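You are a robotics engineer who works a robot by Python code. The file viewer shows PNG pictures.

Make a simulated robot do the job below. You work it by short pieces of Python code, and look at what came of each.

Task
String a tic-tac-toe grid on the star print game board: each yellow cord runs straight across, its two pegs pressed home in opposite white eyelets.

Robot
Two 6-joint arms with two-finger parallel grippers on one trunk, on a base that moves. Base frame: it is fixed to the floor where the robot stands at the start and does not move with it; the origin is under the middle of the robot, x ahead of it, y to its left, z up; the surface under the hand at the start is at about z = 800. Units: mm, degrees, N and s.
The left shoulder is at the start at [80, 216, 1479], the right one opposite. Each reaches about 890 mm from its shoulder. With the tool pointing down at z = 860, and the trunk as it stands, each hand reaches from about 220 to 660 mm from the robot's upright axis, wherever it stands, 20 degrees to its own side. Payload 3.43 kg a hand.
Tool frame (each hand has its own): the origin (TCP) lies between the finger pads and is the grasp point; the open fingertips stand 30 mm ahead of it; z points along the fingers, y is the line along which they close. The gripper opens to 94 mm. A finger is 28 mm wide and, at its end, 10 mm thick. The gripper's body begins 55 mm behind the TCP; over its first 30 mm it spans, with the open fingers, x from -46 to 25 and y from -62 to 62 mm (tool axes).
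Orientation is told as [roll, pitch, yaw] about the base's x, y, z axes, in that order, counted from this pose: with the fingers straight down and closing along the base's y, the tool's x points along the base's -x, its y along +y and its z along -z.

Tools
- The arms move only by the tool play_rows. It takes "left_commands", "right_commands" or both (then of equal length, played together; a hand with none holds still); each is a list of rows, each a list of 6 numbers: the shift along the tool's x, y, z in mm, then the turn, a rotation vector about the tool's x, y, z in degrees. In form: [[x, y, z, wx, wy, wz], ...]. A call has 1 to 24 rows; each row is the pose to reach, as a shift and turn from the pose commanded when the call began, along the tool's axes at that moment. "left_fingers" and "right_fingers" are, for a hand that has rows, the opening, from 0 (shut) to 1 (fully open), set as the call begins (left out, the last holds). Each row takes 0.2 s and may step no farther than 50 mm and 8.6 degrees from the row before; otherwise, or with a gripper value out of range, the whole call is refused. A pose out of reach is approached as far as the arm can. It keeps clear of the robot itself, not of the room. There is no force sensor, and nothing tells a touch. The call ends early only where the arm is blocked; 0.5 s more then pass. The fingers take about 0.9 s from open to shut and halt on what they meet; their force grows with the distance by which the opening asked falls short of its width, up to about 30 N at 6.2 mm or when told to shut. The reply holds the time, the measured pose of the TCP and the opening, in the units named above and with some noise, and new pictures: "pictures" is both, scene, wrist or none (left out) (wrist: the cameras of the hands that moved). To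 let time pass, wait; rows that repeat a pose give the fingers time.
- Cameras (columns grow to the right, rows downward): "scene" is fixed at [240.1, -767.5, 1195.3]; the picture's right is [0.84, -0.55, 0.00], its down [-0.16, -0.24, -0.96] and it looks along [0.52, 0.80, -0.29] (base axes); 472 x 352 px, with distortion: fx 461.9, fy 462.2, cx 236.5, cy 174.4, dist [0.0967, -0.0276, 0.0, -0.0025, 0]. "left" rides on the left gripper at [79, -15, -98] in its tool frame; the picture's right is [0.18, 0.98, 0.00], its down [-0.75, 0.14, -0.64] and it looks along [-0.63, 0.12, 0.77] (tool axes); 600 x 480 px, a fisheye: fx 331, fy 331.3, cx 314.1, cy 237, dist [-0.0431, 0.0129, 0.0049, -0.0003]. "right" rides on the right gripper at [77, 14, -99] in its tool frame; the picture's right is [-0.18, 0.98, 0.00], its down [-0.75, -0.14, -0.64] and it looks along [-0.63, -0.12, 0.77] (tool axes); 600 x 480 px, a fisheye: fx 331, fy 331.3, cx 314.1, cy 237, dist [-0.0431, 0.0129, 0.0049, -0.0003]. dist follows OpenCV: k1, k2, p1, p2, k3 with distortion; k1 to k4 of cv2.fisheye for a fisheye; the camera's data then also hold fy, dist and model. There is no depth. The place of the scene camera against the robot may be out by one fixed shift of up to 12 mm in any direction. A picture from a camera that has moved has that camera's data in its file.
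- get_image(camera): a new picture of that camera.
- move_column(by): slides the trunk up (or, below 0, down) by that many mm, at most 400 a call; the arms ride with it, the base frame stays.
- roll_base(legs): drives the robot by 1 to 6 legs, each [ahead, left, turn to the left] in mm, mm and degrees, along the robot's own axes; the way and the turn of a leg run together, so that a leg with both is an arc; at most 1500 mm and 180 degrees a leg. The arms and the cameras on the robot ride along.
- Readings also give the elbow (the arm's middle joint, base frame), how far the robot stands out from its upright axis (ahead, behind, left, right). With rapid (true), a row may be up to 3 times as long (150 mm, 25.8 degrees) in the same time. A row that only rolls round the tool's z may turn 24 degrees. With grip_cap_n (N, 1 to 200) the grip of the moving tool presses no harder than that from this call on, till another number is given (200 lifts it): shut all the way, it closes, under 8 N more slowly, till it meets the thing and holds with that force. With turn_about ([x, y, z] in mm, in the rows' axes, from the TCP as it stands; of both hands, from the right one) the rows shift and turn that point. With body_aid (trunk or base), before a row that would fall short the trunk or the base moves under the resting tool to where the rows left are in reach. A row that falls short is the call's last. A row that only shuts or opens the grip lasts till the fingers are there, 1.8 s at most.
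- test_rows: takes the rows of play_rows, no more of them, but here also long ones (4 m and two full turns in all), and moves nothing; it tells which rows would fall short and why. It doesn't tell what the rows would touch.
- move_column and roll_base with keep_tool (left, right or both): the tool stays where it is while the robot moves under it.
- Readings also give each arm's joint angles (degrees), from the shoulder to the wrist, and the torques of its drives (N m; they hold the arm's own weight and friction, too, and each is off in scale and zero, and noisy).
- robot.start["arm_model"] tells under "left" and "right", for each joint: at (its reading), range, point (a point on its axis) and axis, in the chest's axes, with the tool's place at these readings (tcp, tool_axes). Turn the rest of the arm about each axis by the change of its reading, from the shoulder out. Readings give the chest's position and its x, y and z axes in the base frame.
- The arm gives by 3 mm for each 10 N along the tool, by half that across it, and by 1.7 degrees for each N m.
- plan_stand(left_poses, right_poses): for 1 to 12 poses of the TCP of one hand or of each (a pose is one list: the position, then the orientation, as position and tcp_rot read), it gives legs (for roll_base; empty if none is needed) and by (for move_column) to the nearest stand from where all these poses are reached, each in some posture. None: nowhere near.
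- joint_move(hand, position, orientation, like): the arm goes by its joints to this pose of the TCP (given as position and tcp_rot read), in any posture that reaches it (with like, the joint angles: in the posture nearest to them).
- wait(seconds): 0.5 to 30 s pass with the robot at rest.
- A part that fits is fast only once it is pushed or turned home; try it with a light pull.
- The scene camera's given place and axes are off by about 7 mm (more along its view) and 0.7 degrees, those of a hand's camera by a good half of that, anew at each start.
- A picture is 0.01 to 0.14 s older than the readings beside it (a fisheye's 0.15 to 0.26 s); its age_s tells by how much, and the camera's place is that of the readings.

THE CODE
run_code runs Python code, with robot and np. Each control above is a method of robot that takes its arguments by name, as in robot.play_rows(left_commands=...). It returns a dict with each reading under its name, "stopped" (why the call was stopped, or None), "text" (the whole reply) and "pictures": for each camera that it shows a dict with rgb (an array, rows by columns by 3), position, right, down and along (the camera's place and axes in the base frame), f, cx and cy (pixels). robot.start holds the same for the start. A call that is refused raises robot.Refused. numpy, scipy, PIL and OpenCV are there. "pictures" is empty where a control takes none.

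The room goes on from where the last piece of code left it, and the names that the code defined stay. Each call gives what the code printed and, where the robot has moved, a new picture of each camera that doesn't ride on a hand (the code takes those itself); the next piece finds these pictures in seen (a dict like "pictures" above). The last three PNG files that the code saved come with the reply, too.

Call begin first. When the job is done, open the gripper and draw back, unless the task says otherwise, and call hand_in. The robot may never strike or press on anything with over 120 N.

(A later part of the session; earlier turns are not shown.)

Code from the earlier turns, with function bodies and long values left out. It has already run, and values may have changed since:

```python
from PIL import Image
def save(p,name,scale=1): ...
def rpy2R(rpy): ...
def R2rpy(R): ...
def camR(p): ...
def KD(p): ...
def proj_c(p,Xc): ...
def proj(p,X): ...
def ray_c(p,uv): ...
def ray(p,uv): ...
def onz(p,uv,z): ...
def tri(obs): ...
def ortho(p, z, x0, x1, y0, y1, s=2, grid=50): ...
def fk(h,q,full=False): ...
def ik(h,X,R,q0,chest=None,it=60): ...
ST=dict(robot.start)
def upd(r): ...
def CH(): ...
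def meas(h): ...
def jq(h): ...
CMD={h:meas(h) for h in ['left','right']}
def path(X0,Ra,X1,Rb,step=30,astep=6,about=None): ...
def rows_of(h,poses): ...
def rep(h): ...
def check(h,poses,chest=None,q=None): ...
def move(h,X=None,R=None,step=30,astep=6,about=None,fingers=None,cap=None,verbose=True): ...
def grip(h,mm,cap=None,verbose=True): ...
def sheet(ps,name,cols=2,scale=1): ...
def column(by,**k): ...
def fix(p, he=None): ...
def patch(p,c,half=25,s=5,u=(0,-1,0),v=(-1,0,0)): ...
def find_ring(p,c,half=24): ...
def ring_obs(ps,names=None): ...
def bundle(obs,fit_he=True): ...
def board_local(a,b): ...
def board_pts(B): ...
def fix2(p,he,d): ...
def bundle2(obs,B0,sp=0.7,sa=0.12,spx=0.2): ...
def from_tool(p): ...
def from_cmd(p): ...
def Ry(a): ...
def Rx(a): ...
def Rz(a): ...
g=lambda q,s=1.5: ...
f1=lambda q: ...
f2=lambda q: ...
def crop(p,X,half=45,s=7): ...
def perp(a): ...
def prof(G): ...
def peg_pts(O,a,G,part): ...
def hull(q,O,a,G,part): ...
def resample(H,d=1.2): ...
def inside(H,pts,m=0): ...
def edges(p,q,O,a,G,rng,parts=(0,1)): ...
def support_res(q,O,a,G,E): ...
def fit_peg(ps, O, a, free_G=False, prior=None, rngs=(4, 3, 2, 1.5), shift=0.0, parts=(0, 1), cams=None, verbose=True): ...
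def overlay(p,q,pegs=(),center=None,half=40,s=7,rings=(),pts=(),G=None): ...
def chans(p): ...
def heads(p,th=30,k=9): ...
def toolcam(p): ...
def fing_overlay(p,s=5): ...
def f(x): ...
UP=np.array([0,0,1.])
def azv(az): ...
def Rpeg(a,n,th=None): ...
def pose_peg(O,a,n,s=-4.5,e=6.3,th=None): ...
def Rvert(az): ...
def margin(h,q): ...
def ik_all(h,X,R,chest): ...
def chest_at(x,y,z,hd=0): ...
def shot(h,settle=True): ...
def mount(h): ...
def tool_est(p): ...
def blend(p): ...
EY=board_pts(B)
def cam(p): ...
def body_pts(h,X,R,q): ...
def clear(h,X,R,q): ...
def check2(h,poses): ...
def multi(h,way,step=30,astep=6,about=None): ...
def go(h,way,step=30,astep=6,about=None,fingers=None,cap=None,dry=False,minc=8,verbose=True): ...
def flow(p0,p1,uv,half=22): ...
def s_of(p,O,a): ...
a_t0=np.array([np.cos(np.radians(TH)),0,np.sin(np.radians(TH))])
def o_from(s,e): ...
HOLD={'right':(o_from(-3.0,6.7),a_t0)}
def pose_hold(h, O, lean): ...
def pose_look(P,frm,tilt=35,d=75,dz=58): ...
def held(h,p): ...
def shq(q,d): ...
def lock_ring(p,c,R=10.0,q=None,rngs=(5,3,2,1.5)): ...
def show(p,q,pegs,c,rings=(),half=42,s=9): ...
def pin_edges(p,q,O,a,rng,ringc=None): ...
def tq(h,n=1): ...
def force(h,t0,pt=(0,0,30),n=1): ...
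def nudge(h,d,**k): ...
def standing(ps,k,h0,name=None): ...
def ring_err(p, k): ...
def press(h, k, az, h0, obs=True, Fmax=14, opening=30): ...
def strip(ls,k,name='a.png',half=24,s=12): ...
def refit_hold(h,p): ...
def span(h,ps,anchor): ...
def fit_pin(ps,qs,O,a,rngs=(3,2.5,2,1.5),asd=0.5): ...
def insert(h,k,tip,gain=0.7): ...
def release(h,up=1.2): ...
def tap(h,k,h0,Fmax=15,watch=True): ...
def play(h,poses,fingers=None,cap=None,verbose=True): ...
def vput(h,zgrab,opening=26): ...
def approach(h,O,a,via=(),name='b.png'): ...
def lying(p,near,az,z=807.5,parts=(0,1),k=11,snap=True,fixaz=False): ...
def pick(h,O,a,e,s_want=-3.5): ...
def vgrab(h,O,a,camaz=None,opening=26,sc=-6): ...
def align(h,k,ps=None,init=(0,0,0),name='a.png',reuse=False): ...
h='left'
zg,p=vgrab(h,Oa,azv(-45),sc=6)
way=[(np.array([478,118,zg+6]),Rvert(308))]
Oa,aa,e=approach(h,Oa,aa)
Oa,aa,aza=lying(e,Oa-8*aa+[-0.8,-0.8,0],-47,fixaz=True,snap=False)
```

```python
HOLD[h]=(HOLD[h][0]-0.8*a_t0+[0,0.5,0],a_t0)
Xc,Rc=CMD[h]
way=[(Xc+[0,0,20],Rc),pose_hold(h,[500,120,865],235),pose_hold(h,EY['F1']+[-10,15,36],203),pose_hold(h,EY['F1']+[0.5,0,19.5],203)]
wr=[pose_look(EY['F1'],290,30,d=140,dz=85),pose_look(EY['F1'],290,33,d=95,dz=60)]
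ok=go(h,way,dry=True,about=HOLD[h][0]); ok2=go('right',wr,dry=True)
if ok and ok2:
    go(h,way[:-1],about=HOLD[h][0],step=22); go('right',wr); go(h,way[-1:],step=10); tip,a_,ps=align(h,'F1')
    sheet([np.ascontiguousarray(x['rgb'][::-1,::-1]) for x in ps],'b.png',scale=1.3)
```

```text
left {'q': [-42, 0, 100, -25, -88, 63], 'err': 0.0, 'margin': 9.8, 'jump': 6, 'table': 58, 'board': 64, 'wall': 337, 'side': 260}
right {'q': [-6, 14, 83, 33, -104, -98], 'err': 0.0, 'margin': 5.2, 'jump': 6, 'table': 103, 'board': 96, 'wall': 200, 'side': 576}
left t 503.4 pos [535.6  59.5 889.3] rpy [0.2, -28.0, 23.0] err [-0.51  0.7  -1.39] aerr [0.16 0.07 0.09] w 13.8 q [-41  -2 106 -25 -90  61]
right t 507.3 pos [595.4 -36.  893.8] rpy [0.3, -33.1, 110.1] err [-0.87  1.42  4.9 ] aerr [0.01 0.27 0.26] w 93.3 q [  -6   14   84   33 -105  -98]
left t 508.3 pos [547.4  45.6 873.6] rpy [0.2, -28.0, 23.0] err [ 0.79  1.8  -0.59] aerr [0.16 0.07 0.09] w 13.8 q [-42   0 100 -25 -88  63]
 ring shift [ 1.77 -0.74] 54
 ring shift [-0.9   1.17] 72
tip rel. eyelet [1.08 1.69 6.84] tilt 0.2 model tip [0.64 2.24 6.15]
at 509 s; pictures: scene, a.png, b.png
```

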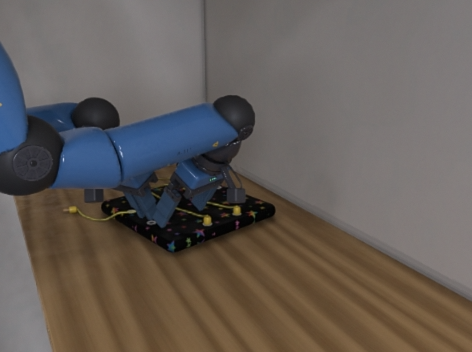

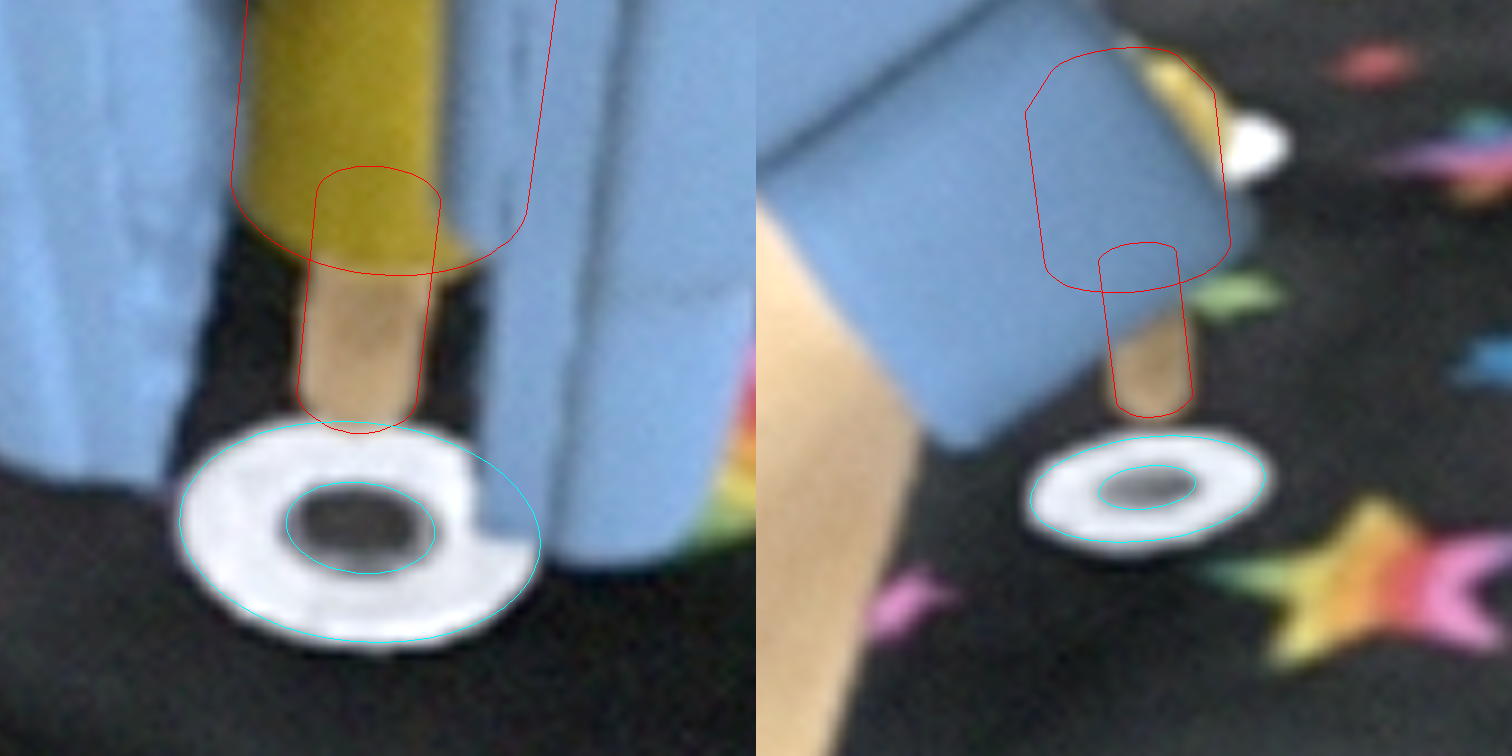

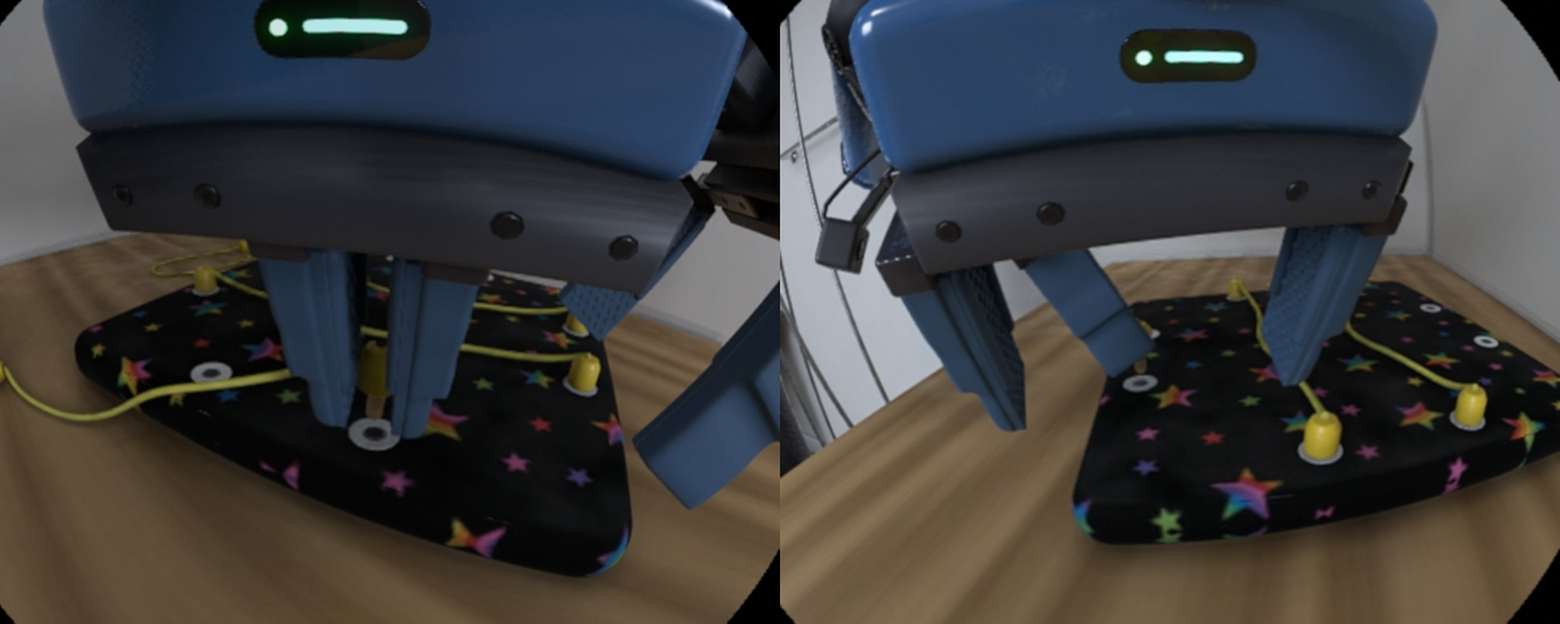

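```python
def finish_insert(h,k,tip):
    nudge(h,[-0.85*tip[0],-0.85*tip[1],3-tip[2]]); tip,a_,ps=align(h,k,name='b.png',reuse=True)
    if np.hypot(tip[0],tip[1])>1.3:
        nudge(h,[-0.8*tip[0],-0.8*tip[1],0]); tip,a_,ps=align(h,k,name='b.png',reuse=True)
    if np.hypot(tip[0],tip[1])<1.3 and 0.5<tip[2]<5: return insert(h,k,tip,0.8)
    print('not inserted')
finish_insert(h,'F1',tip)
```

```text
ring shift [3.64 0.59] 37
 ring shift [-0.82  1.2 ] 64
 depth change 0.1
tip rel. eyelet [ 0.05 -0.05  3.61] tilt 0.2 model tip [-0.62  1.47  3.4 ]
tip z (asked) 1.7 F [-0.46  0.21  0.48]
tip z (asked) 0.2 F [-0.22 -0.09  0.45]
tip z (asked) -1.3 F [1.23 1.49 1.11]
tip z (asked) -2.8 F [0.57 2.14 2.74]
tip z (asked) -4.3 F [-0.14  2.44  3.3 ]
tip z (asked) -5.8 F [-0.78  2.12  4.35]
tip z (asked) -7.3 F [-0.35  3.97  8.2 ]
at 519 s; pictures: scene, b.png, a.png
```

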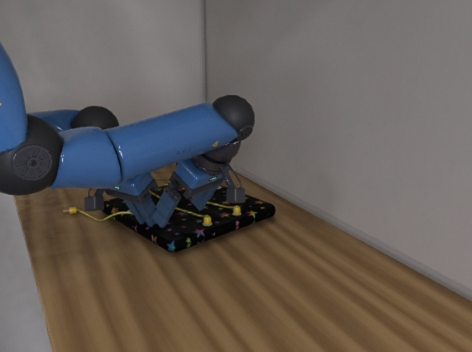

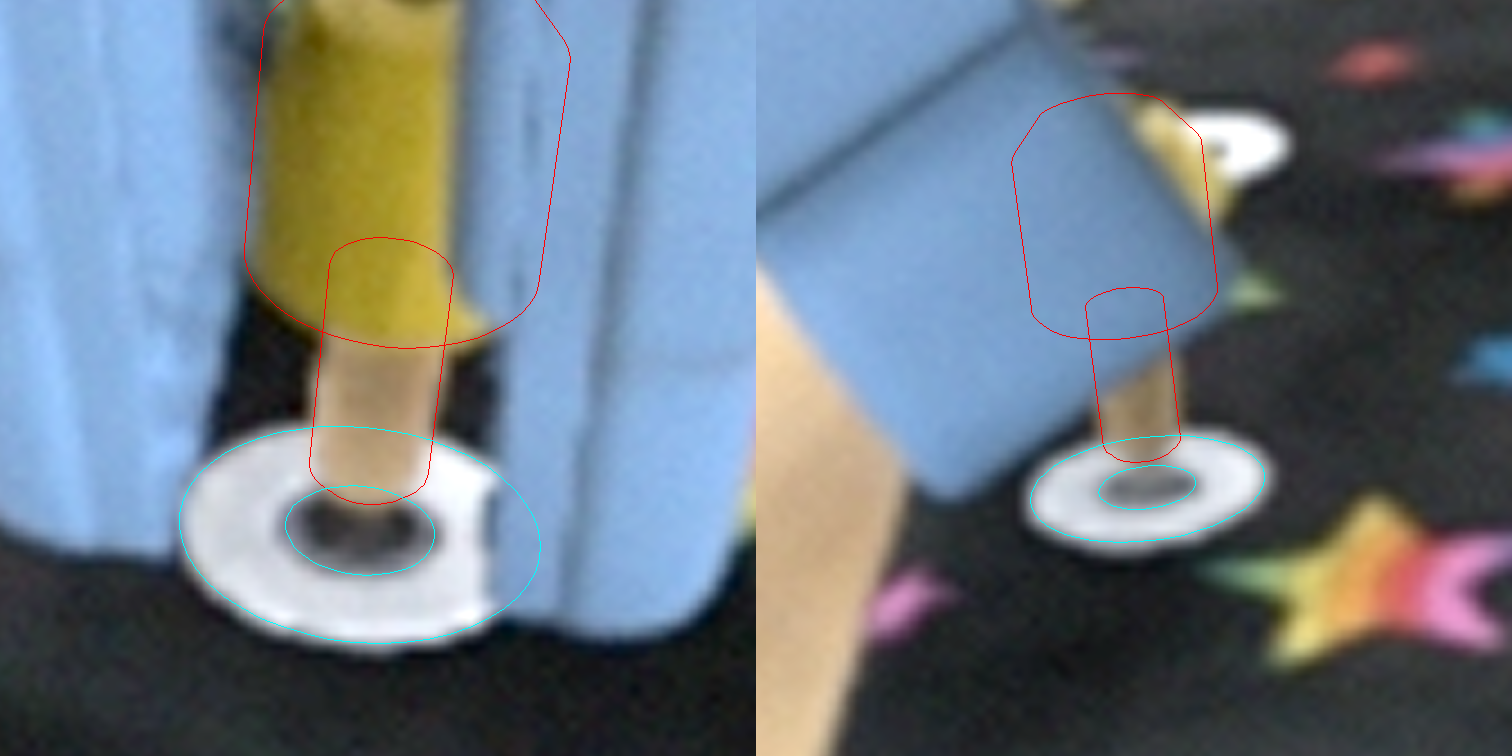

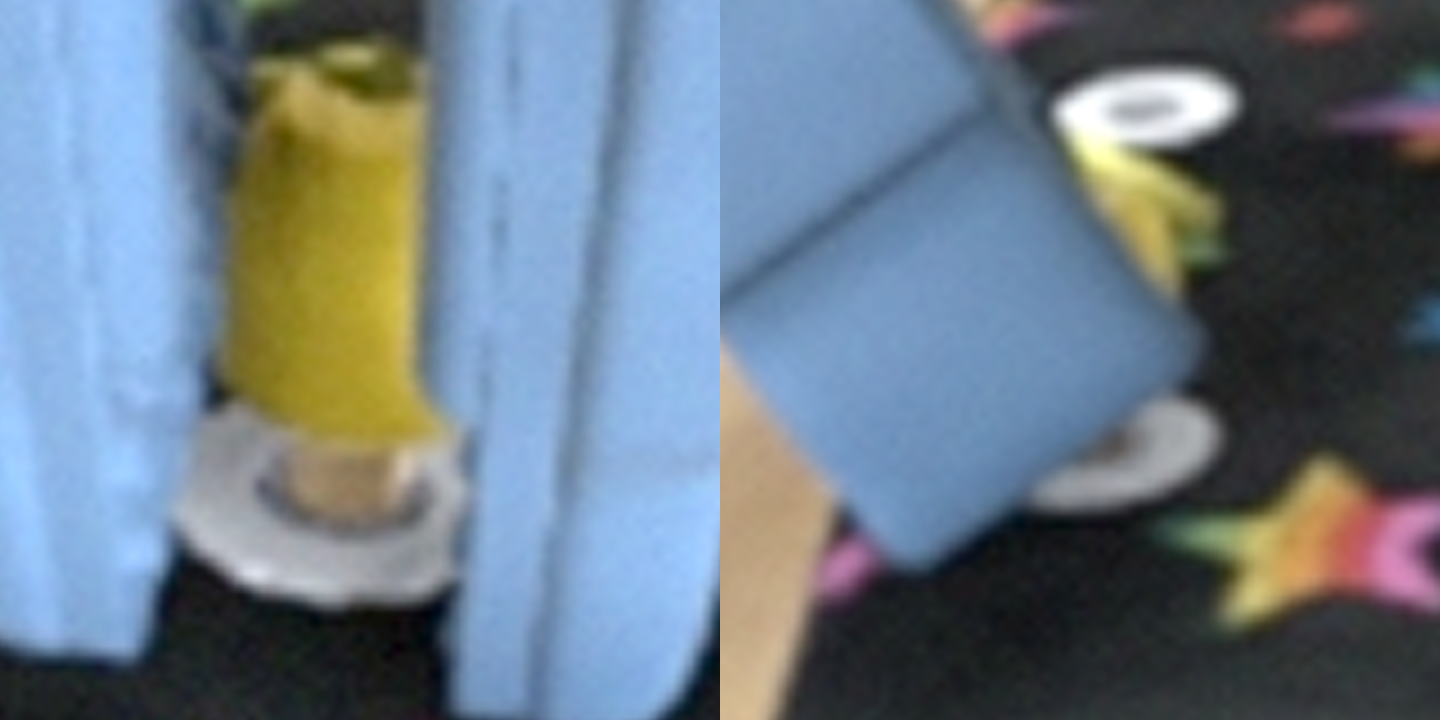

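```python
release(h,1.6)
go('right',[pose_look(EY['F1'],290,36,d=125,dz=60)])
e=shot('left'); o=shot('right',False); Os,as_=standing([e,o],'F1',6.5,'b.png'); h0=(Os-EY['F1'])[2]
if 2<h0<9:
    go(h,[(EY['F1']+[-3,5,76],Rvert(150)),(EY['F1']+[0,-1,70],Rvert(112))],fingers=40/94); tap(h,'F1',h0)
```

```text
right t 522.2 pos [604.9 -64.3 891.9] rpy [0.0, -36.0, 110.1] err [-1.63  1.32  3.  ] aerr [-0.  -0.   0.1] w 93.3 q [  -1   16   80   35 -106 -102]
F1 shoulder rel. eyelet [-0.2  -0.31  6.53] tilt 0.0
left t 526.5 pos [564.   52.8 898.2] rpy [-0.1, 0.0, -67.8] err [ 0.22  1.95 -0.7 ] aerr [-0.04  0.09  0.2 ] w 40.2 q [ -27   11   95    0 -106  -40]
centre [ 0.24 -0.62 69.32] 33
 down 2 F [-0.23  0.14 -0.  ] tcp over ring 53.6
 down 4 F [-0.1   0.28  0.66] tcp over ring 51.3
 down 6 F [-0.57  0.27  4.13] tcp over ring 51.5
 down 8 F [-0.64  0.51  6.  ] tcp over ring 49.8
 down 10 F [-0.59  0.73  6.17] tcp over ring 47.8
 down 12 F [-1.16  0.92  6.97] tcp over ring 45.7
 down 14 F [-1.52  0.99  8.9 ] tcp over ring 45.5
 down 16 F [-2.61  1.79 14.21] tcp over ring 45.4
 down 18 F [-3.95  0.68 16.5 ] tcp over ring 45.3
at 540 s; pictures: scene, b.png, a.png
```

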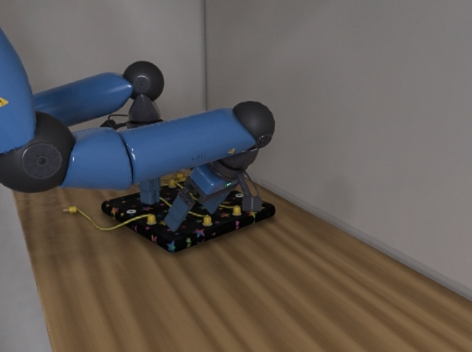

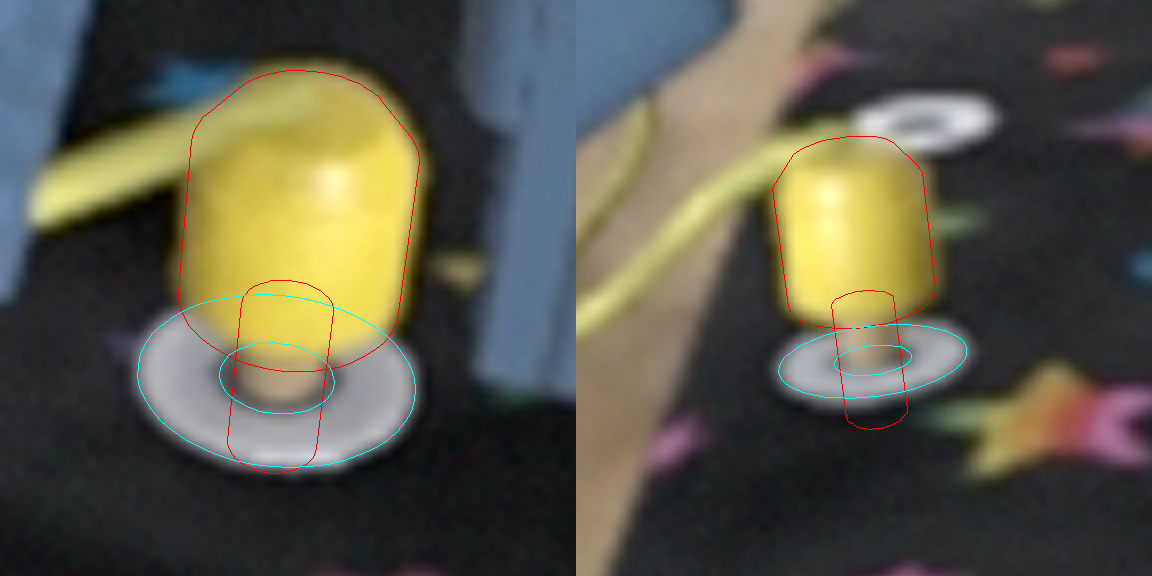

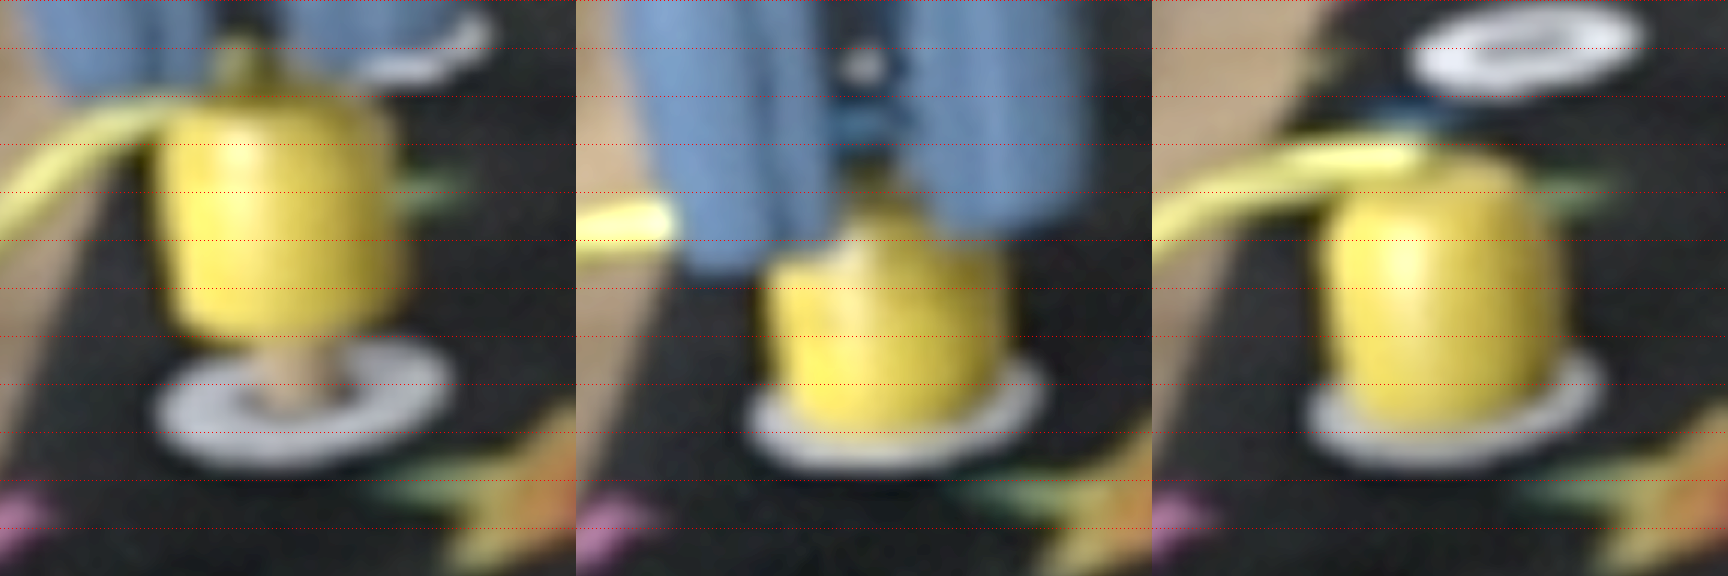

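```python
go('right',[(np.array([620,-150,950.]),rpy2R([0,-28,80]))])
go(h,[(np.array([520,180,905.]),Ry(-8)@Rvert(125)),(np.array([470,245,885.]),Ry(-4)@Rvert(135))],fingers=80/94); e=shot(h); save(e,'a.png',1.5)
print([(np.round(x[0]).tolist(),onz(cam(e),x[0],807.5).round(1).tolist()) for x in heads(e)])
```

```text
right t 542.1 pos [ 618.2 -148.9  954.8] rpy [0.4, -27.9, 79.8] err [-1.8  1.1  4.8] aerr [-0.04  0.37 -0.01] w 93.3 q [   8   11  101   30 -109  -77]
left t 544.2 pos [469.6 247.2 884.2] rpy [2.7, -2.9, -44.9] err [-0.4  2.2 -0.8] aerr [-0.14  0.04  0.16] w 79.7 q [   0  -14  120    0 -102  -45]
[([325.0, 108.0], [464.1, 262.7, 807.5]), ([538.0, 298.0], [779.0, 360.7, 807.5])]
at 545 s; pictures: scene, a.png
```

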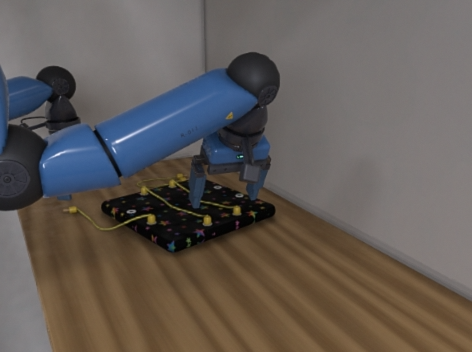

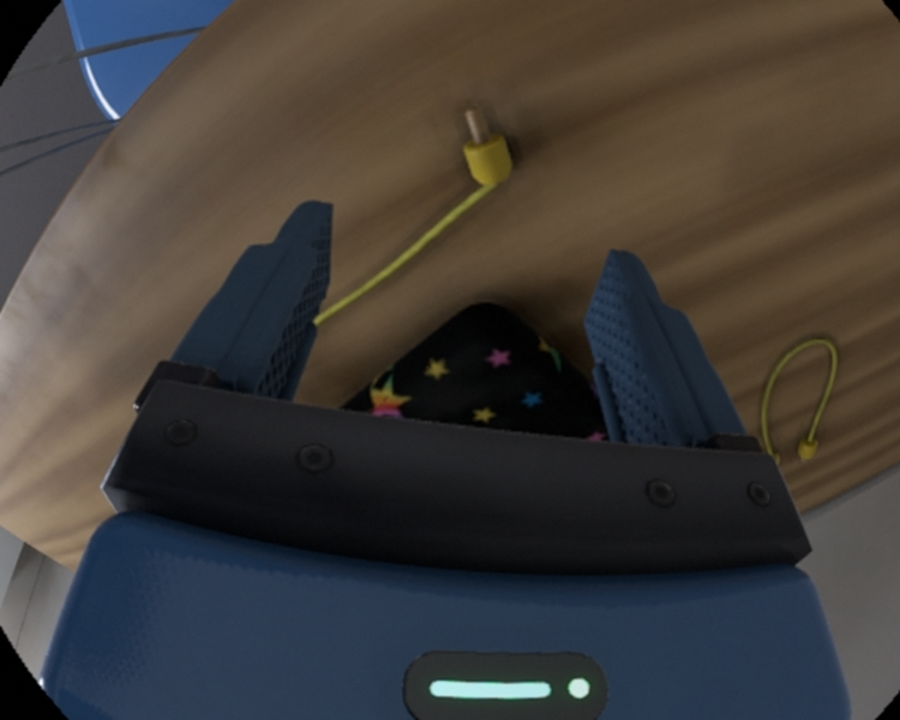

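```python
Oa,aa,aza=lying(e,[464,263],157,fixaz=True)
zg,p=vgrab(h,Oa,aa,sc=0); nudge(h,[0,0,6])
way=[(np.array([468,268,zg+6]),Rvert(100)),(np.array([480,270,zg+6]),Rvert(46))]
if go(h,way,dry=True) and 11<ST['left_width']<16:
    go(h,way,step=15); vput(h,zg); go(h,[(np.array([465,255,885.]),Ry(-5)@Rvert(46))],fingers=80/94); e=shot(h); save(e,'a.png',1.5)
    print([(np.round(x[0]).tolist(),onz(cam(e),x[0],807.5).round(1).tolist()) for x in heads(e)])
```

```text
lying O [456.48 266.03 807.5 ] az 157.0
lying O [455.54 266.72 807.5 ] az 157.0
move [ -0.38   0.26 -20.18]
F [0.34 0.13 0.27] tip over table 2.0
width 13.8
left {'q': [5, -10, 109, 0, -98, -139], 'err': 0.0, 'margin': 17.0, 'jump': 6, 'table': 93, 'board': 64, 'wall': 399, 'side': 205}
left t 555.1 pos [479.4 270.6 837.1] rpy [-0.1, -0.2, -133.7] err [-0.6   0.6  -0.71] aerr [-0.07  0.21  0.3 ] w 13.8 q [   5  -10  108    0  -98 -139]
left t 558.7 pos [463.8 256.1 886.1] rpy [3.7, 3.3, -133.8] err [-1.2  1.1  1.1] aerr [-0.19  0.05  0.09] w 79.6 q [   3  -16  121    0 -101 -137]
[([558.0, 81.0], [641.1, 205.9, 807.5]), ([307.0, 122.0], [471.4, 264.6, 807.5]), ([597.0, 277.0], [685.5, -76.5, 807.5]), ([531.0, 287.0], [577.2, 1.5, 807.5])]
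at 559 s; pictures: scene, a.png
```

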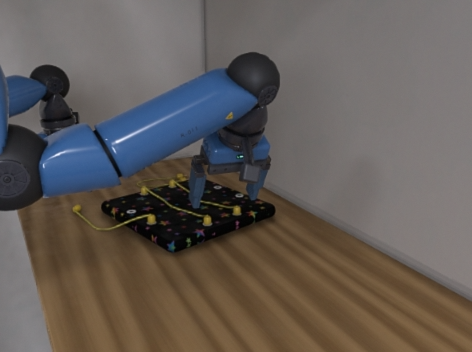

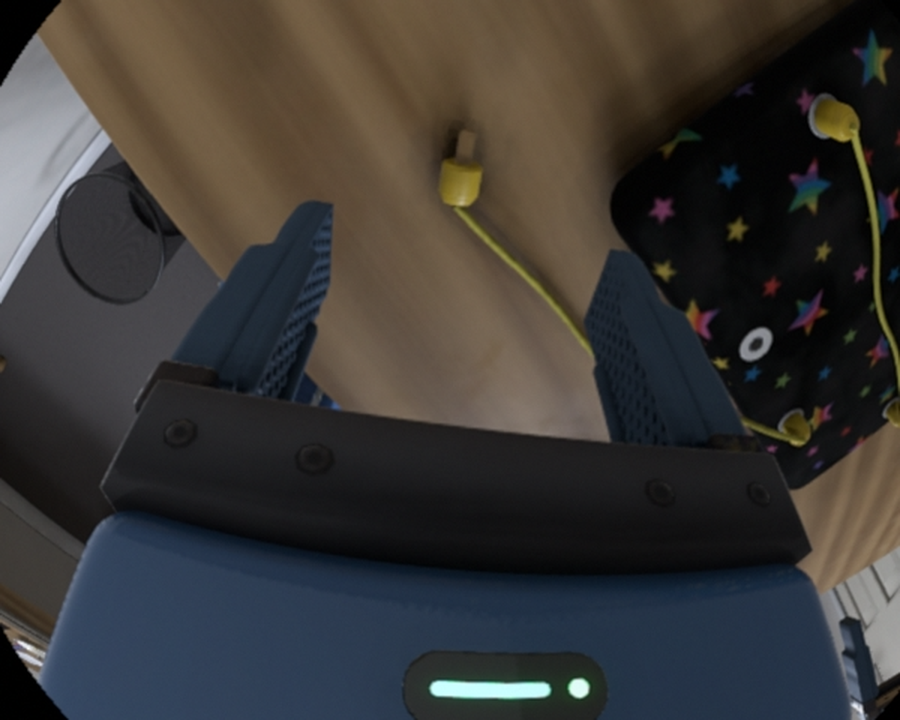

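```python
Oa,aa,aza=lying(e,[471,265],44,fixaz=True)
def approach(h,O,a,via=(),name='b.png'):
    X,R=pose_peg(O,a,UP); az=np.degrees(np.arctan2(a[1],a[0]))
    way=list(via)+[(X+[0,0,55],R),(X+[0,0,14],R)]
    if not go(h,way+[(X,R)],dry=True): raise RuntimeError('no path')
    go(h,way[:-1],fingers=27/94,cap=200); go(h,way[-1:],step=14); e=shot(h)
    O,a,az=lying(e,O-8*a,az,z=O[2],fixaz=True,snap=False); O,a,az=lying(e,O-8*a,az,z=O[2],fixaz=True,snap=False)
    Image.fromarray(overlay(e,cam(e),[(O,a)],half=60,s=6)).save(name); return O,a,e
Oa,aa,e=approach(h,Oa,aa)
```

```text
lying O [477.51 270.7  807.5 ] az 44.0
left {'q': [-41, -24, 97, -64, -78, -77], 'err': 0.0, 'margin': 13.5, 'jump': 7, 'table': 13, 'board': 63, 'wall': 425, 'side': 202}
left t 561.6 pos [457.3 252.6 881.4] rpy [0.0, 62.0, -136.2] err [-0.55  0.88 -1.01] aerr [-0.  -0.  -0.2] w 27.0 q [-41 -27 109 -63 -82 -85]
left t 562.5 pos [456.2 252.4 841.1] rpy [0.0, 62.0, -136.1] err [-1.65  0.68 -0.31] aerr [-0.   0.  -0.1] w 27.0 q [-41 -25 100 -64 -79 -79]
lying O [476.37 270.45 807.5 ] az 44.0
lying O [476.36 270.47 807.5 ] az 44.0
at 563 s; pictures: scene, b.png
```

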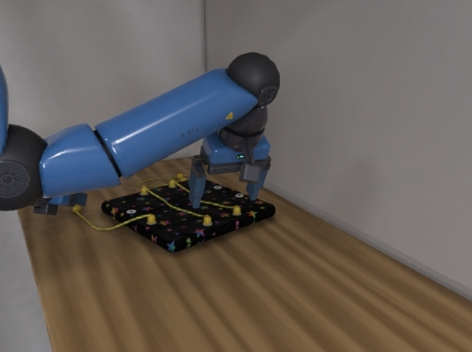

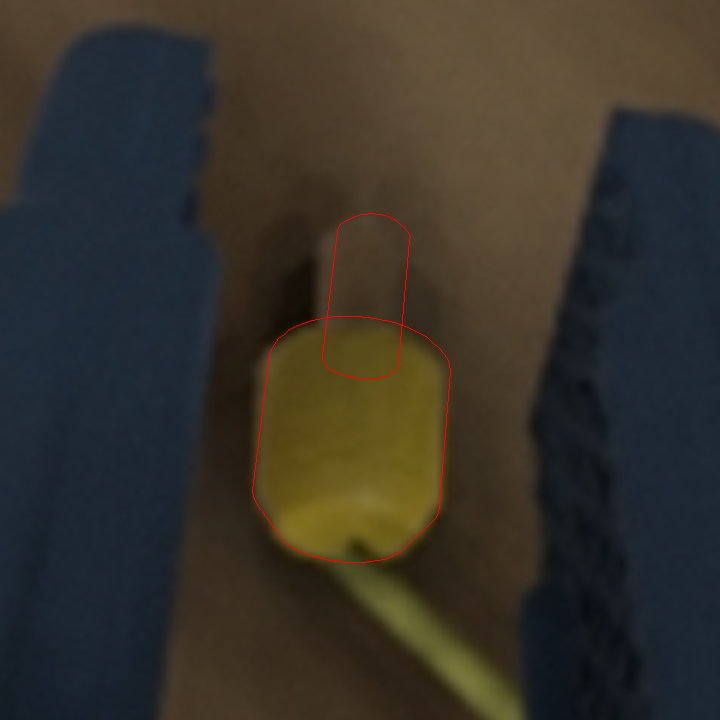

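```python
pick(h,Oa,azv(45),e,s_want=-4.5)
Xc,Rc=CMD[h]
way=[(Xc+[0,-10,30],Rc),pose_hold(h,[520,200,890],110),pose_hold(h,[590,130,935],130),pose_hold(h,[680,90,965],130)]
go(h,way,dry=True,about=HOLD[h][0]); print(span(h,multi(h,way,about=HOLD[h][0]),'F1'))
for cz in (1330,1300,1270):
    o=[]
    for X,R in [pose_hold(h,[680,90,965-(1400-cz)],130),pose_hold(h,EY['K1']+[-20,-3,40],112),pose_hold(h,EY['K1']+[0,0,4],112),(EY['K1']+[0,0,70],Rvert(189)),(EY['K1']+[0,0,38],Rvert(189))]:
        s=ik_all('left',X,R,chest_at(111,30,cz)); o.append(int(margin('left',s[0])) if s else None)
    for frm in (205,220):
        s=ik_all('right',*pose_look(EY['K1'],frm,33,d=90,dz=62),chest_at(111,30,cz)); o.append(int(margin('right',s[0])) if s else None)
    print(cz,o)
```

```text
lying O [476.15 269.88 807.5 ] az 45.0
correct [-0.61 -0.29 -0.  ]
  Fz -0.4 corner 1.1
  Fz -0.6 corner 1.1
  Fz 3.1 corner 0.7
width 13.2
left {'q': [-9, 14, 104, 18, -96, -35], 'err': 0.0, 'margin': 12.5, 'jump': 7, 'table': 53, 'board': 73, 'wall': 209, 'side': 204}
222.80339492363214
1330 [19, 26, 35, 24, 12, 40, 38]
1300 [19, 22, 30, 19, 23, 35, 33]
1270 [19, 18, 25, 14, 19, 30, 29]
at 573 s; pictures: scene, a.png
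```

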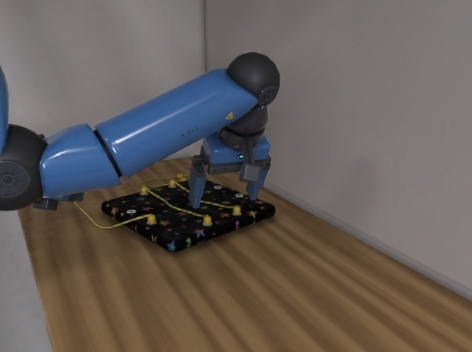

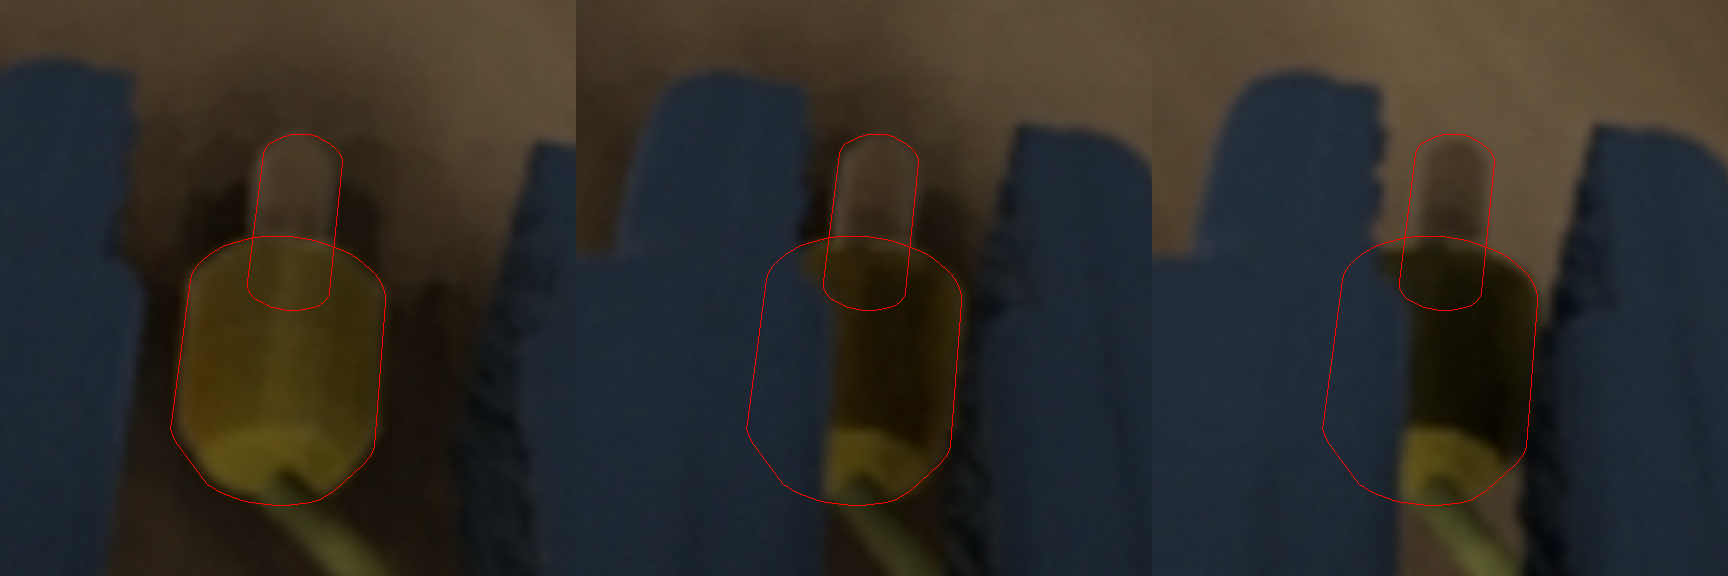

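```python
HOLD[h]=(HOLD[h][0]-0.3*a_t0+[0,0.4,0],a_t0)
go(h,way,about=HOLD[h][0],step=20); column(-85)
way=[pose_hold(h,[730,82,882],120),pose_hold(h,EY['K1']+[-20,-3,42],112)]
go(h,way,about=HOLD[h][0],step=15); e=shot(h)
wr=[(np.array([640,-110,925.]),rpy2R([0,-33,50])),pose_look(EY['K1'],212,33,d=150,dz=80),pose_look(EY['K1'],212,33,d=100,dz=68)]
if go('right',wr,dry=True): go('right',wr)
o=shot('right'); sheet([np.ascontiguousarray(x['rgb'][::-1,::-1]) for x in (e,o)],'a.png',scale=1.5)
```

```text
left t 581.2 pos [668.  105.9 991.9] rpy [0.1, -28.0, -49.9] err [ 0.48  1.03 -0.69] aerr [ 0.06 -0.07  0.15] w 13.1 q [ -9  14 105  18 -96 -36]
None [110.5, 29.3, 1314.5] [667.3, 106.9, 908.3] [617.7, -148.7, 868.2] [311.9, 227.1, 973.5] [295.5, -199.3, 968.3] [590.0, 387.0, 336.0, 337.0]
left t 582.8 pos [667.3 106.9 908.3] rpy [0.1, -28.0, -49.9] err [-0.22  2.03  0.71] aerr [ 0.06 -0.07  0.15] w 13.1 q [ -9  14 104  18 -96 -36]
right t 582.8 pos [ 617.7 -148.7  868.2] rpy [0.3, -28.0, 79.8] err [-2.3  1.3  3.2] aerr [ 0.05  0.26 -0.06] w 93.3 q [   8   11  101   30 -109  -77]
left t 584.9 pos [774.5 109.5 898.6] rpy [-0.3, -28.0, -67.7] err [1.41 4.68 0.41] aerr [-0.1   0.25  0.16] w 13.1 q [ -5  34  71  25 -91 -59]
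right {'q': [-21, 19, 93, 6, -80, -10], 'err': 0.0, 'margin': 8.8, 'jump': 6, 'table': 76, 'board': 82, 'wall': 165, 'side': 470}
right t 588.5 pos [710.6  37.7 901.1] rpy [0.1, -32.8, 32.2] err [-5.33  0.72  4.2 ] aerr [-0.04  0.21  0.25] w 93.3 q [-21  18  94   6 -81 -10]
at 589 s; pictures: scene, a.png
```

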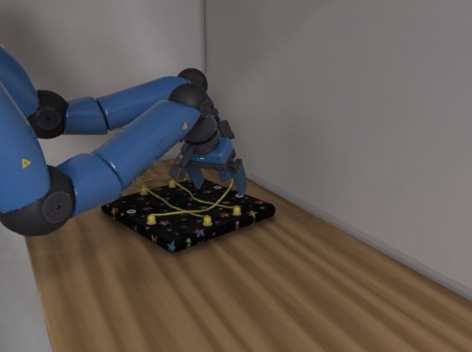

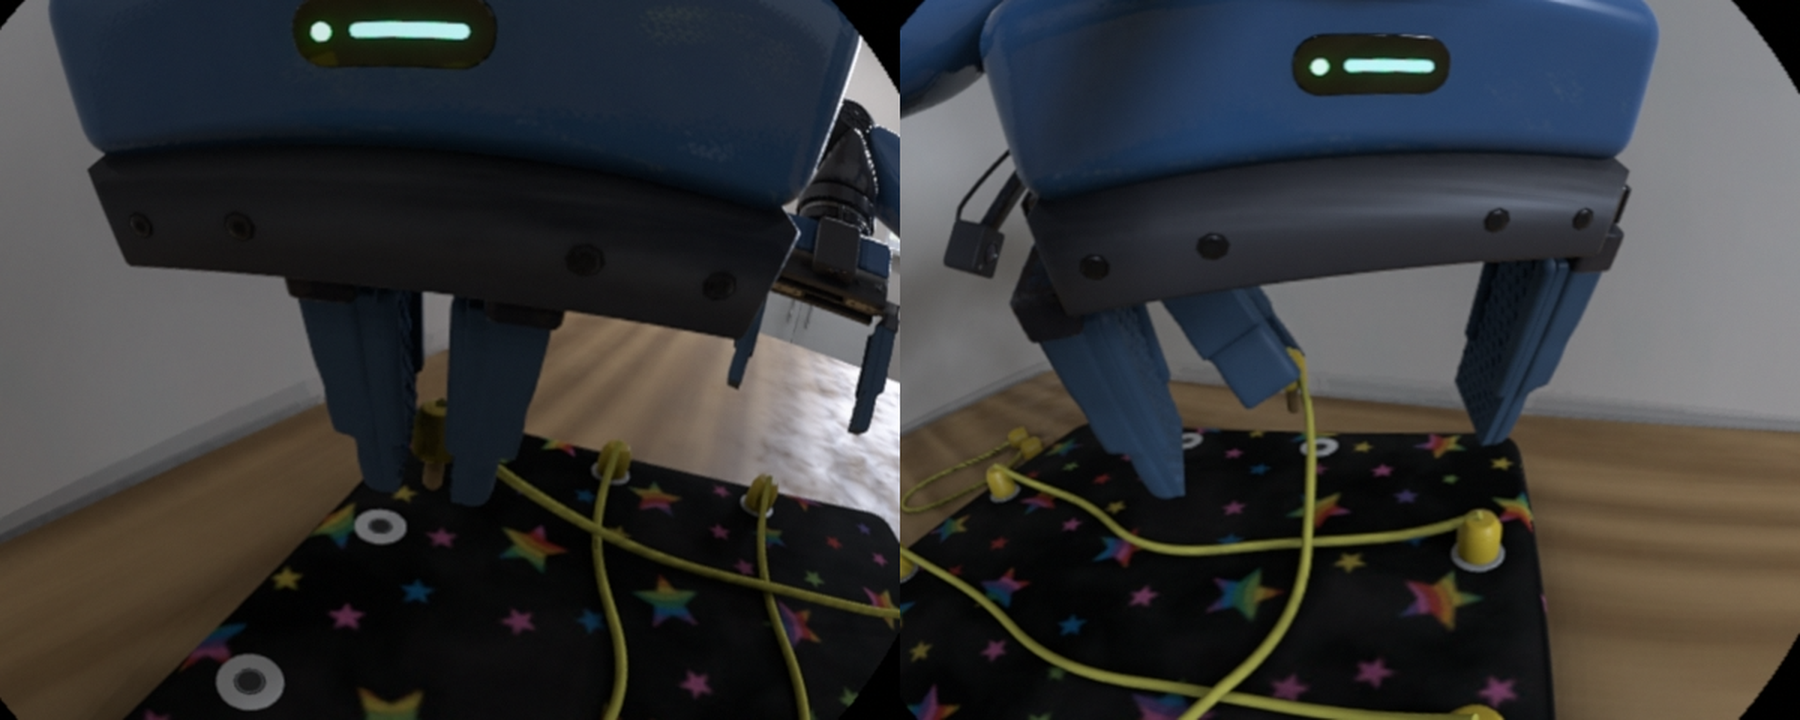

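```python
def rebase(p):
    h=p['h']; d=tool_est(p)[0]-p['cmd'][0]; print(h,'rebase',d); CMD[h]=(CMD[h][0]+0.8*d,CMD[h][1])
rebase(e); rebase(o)
go(h,[pose_hold(h,EY['K1']+[0,0,20],112)],step=6); tip,a_,ps=align(h,'K1')
```

```text
left rebase [0.23 3.61 0.57]
right rebase [-4.1   1.12  3.5 ]
left t 590.4 pos [792.7 108.5 875.4] rpy [-0.3, -28.0, -67.7] err [-0.39  0.68 -0.79] aerr [-0.1   0.25  0.16] w 13.1 q [ -5  37  61  25 -85 -62]
 ring shift [ 0.05 -0.98] 55
 ring shift [-0.13 -0.85] 38
tip rel. eyelet [-0.87 -0.24  6.62] tilt 0.1 model tip [-0.75 -0.11  5.67]
at 591 s; pictures: scene, a.png
```

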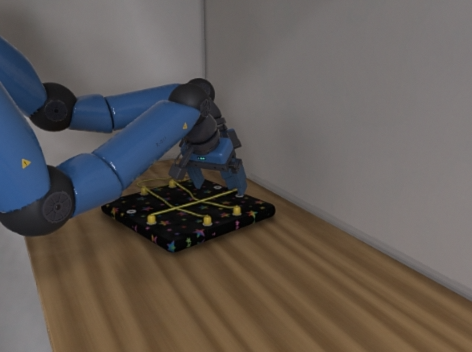

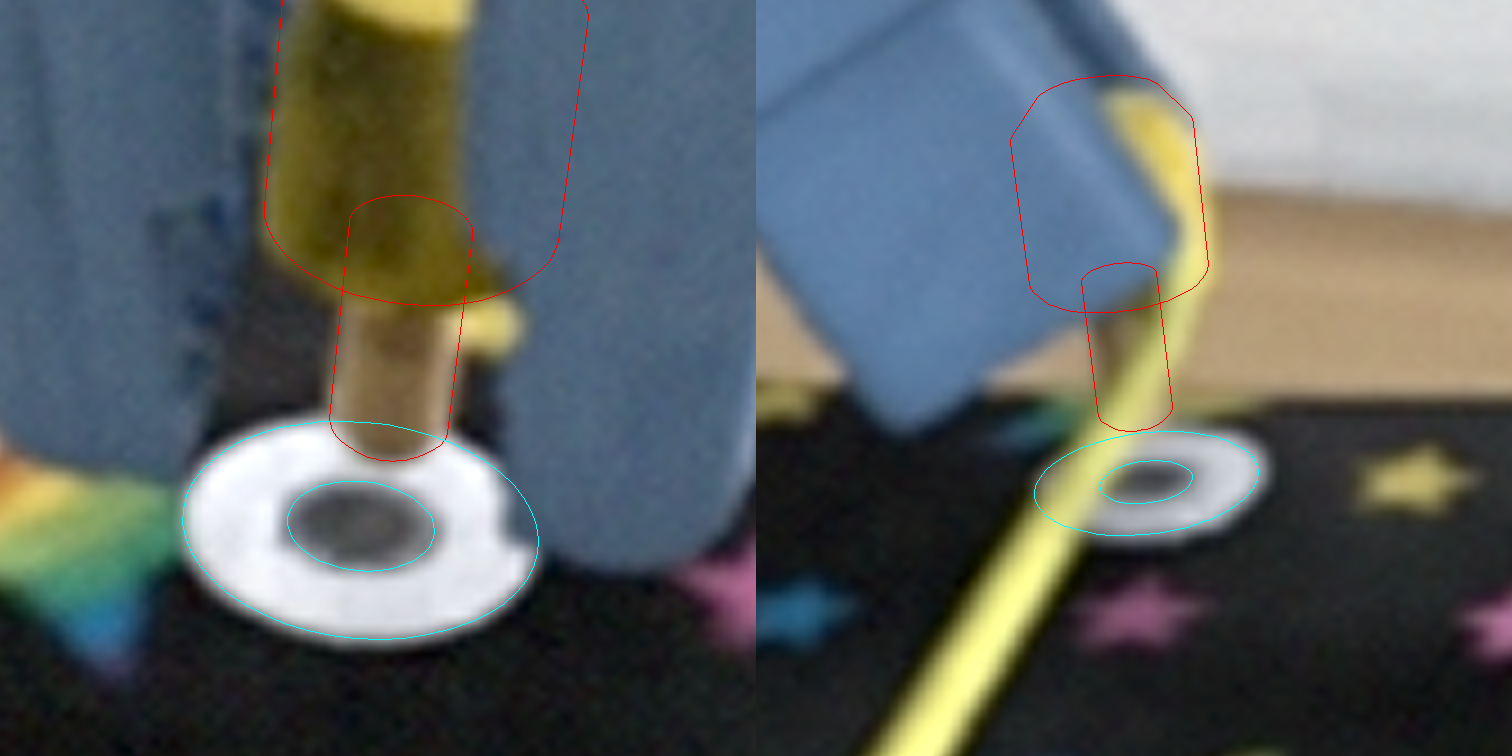

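```python
go('right',[pose_look(EY['K1'],234,33,d=100,dz=68)]); tip,a_,ps=align(h,'K1')
sheet([np.ascontiguousarray(x['rgb'][::-1,::-1]) for x in ps],'b.png',scale=1.3)
```

```text
right t 595.6 pos [743.2   8.3 899. ] rpy [0.2, -32.7, 54.0] err [ 1.25 -0.77  2.1 ] aerr [-0.14  0.31  0.11] w 93.3 q [-12  25  84  21 -84 -39]
 ring shift [-0.26 -0.25] 54
 ring shift [-0.62 -0.56] 62
tip rel. eyelet [-0.82  0.07  6.55] tilt 0.3 model tip [-0.64 -0.11  5.78]
at 596 s; pictures: scene, a.png, b.png
```

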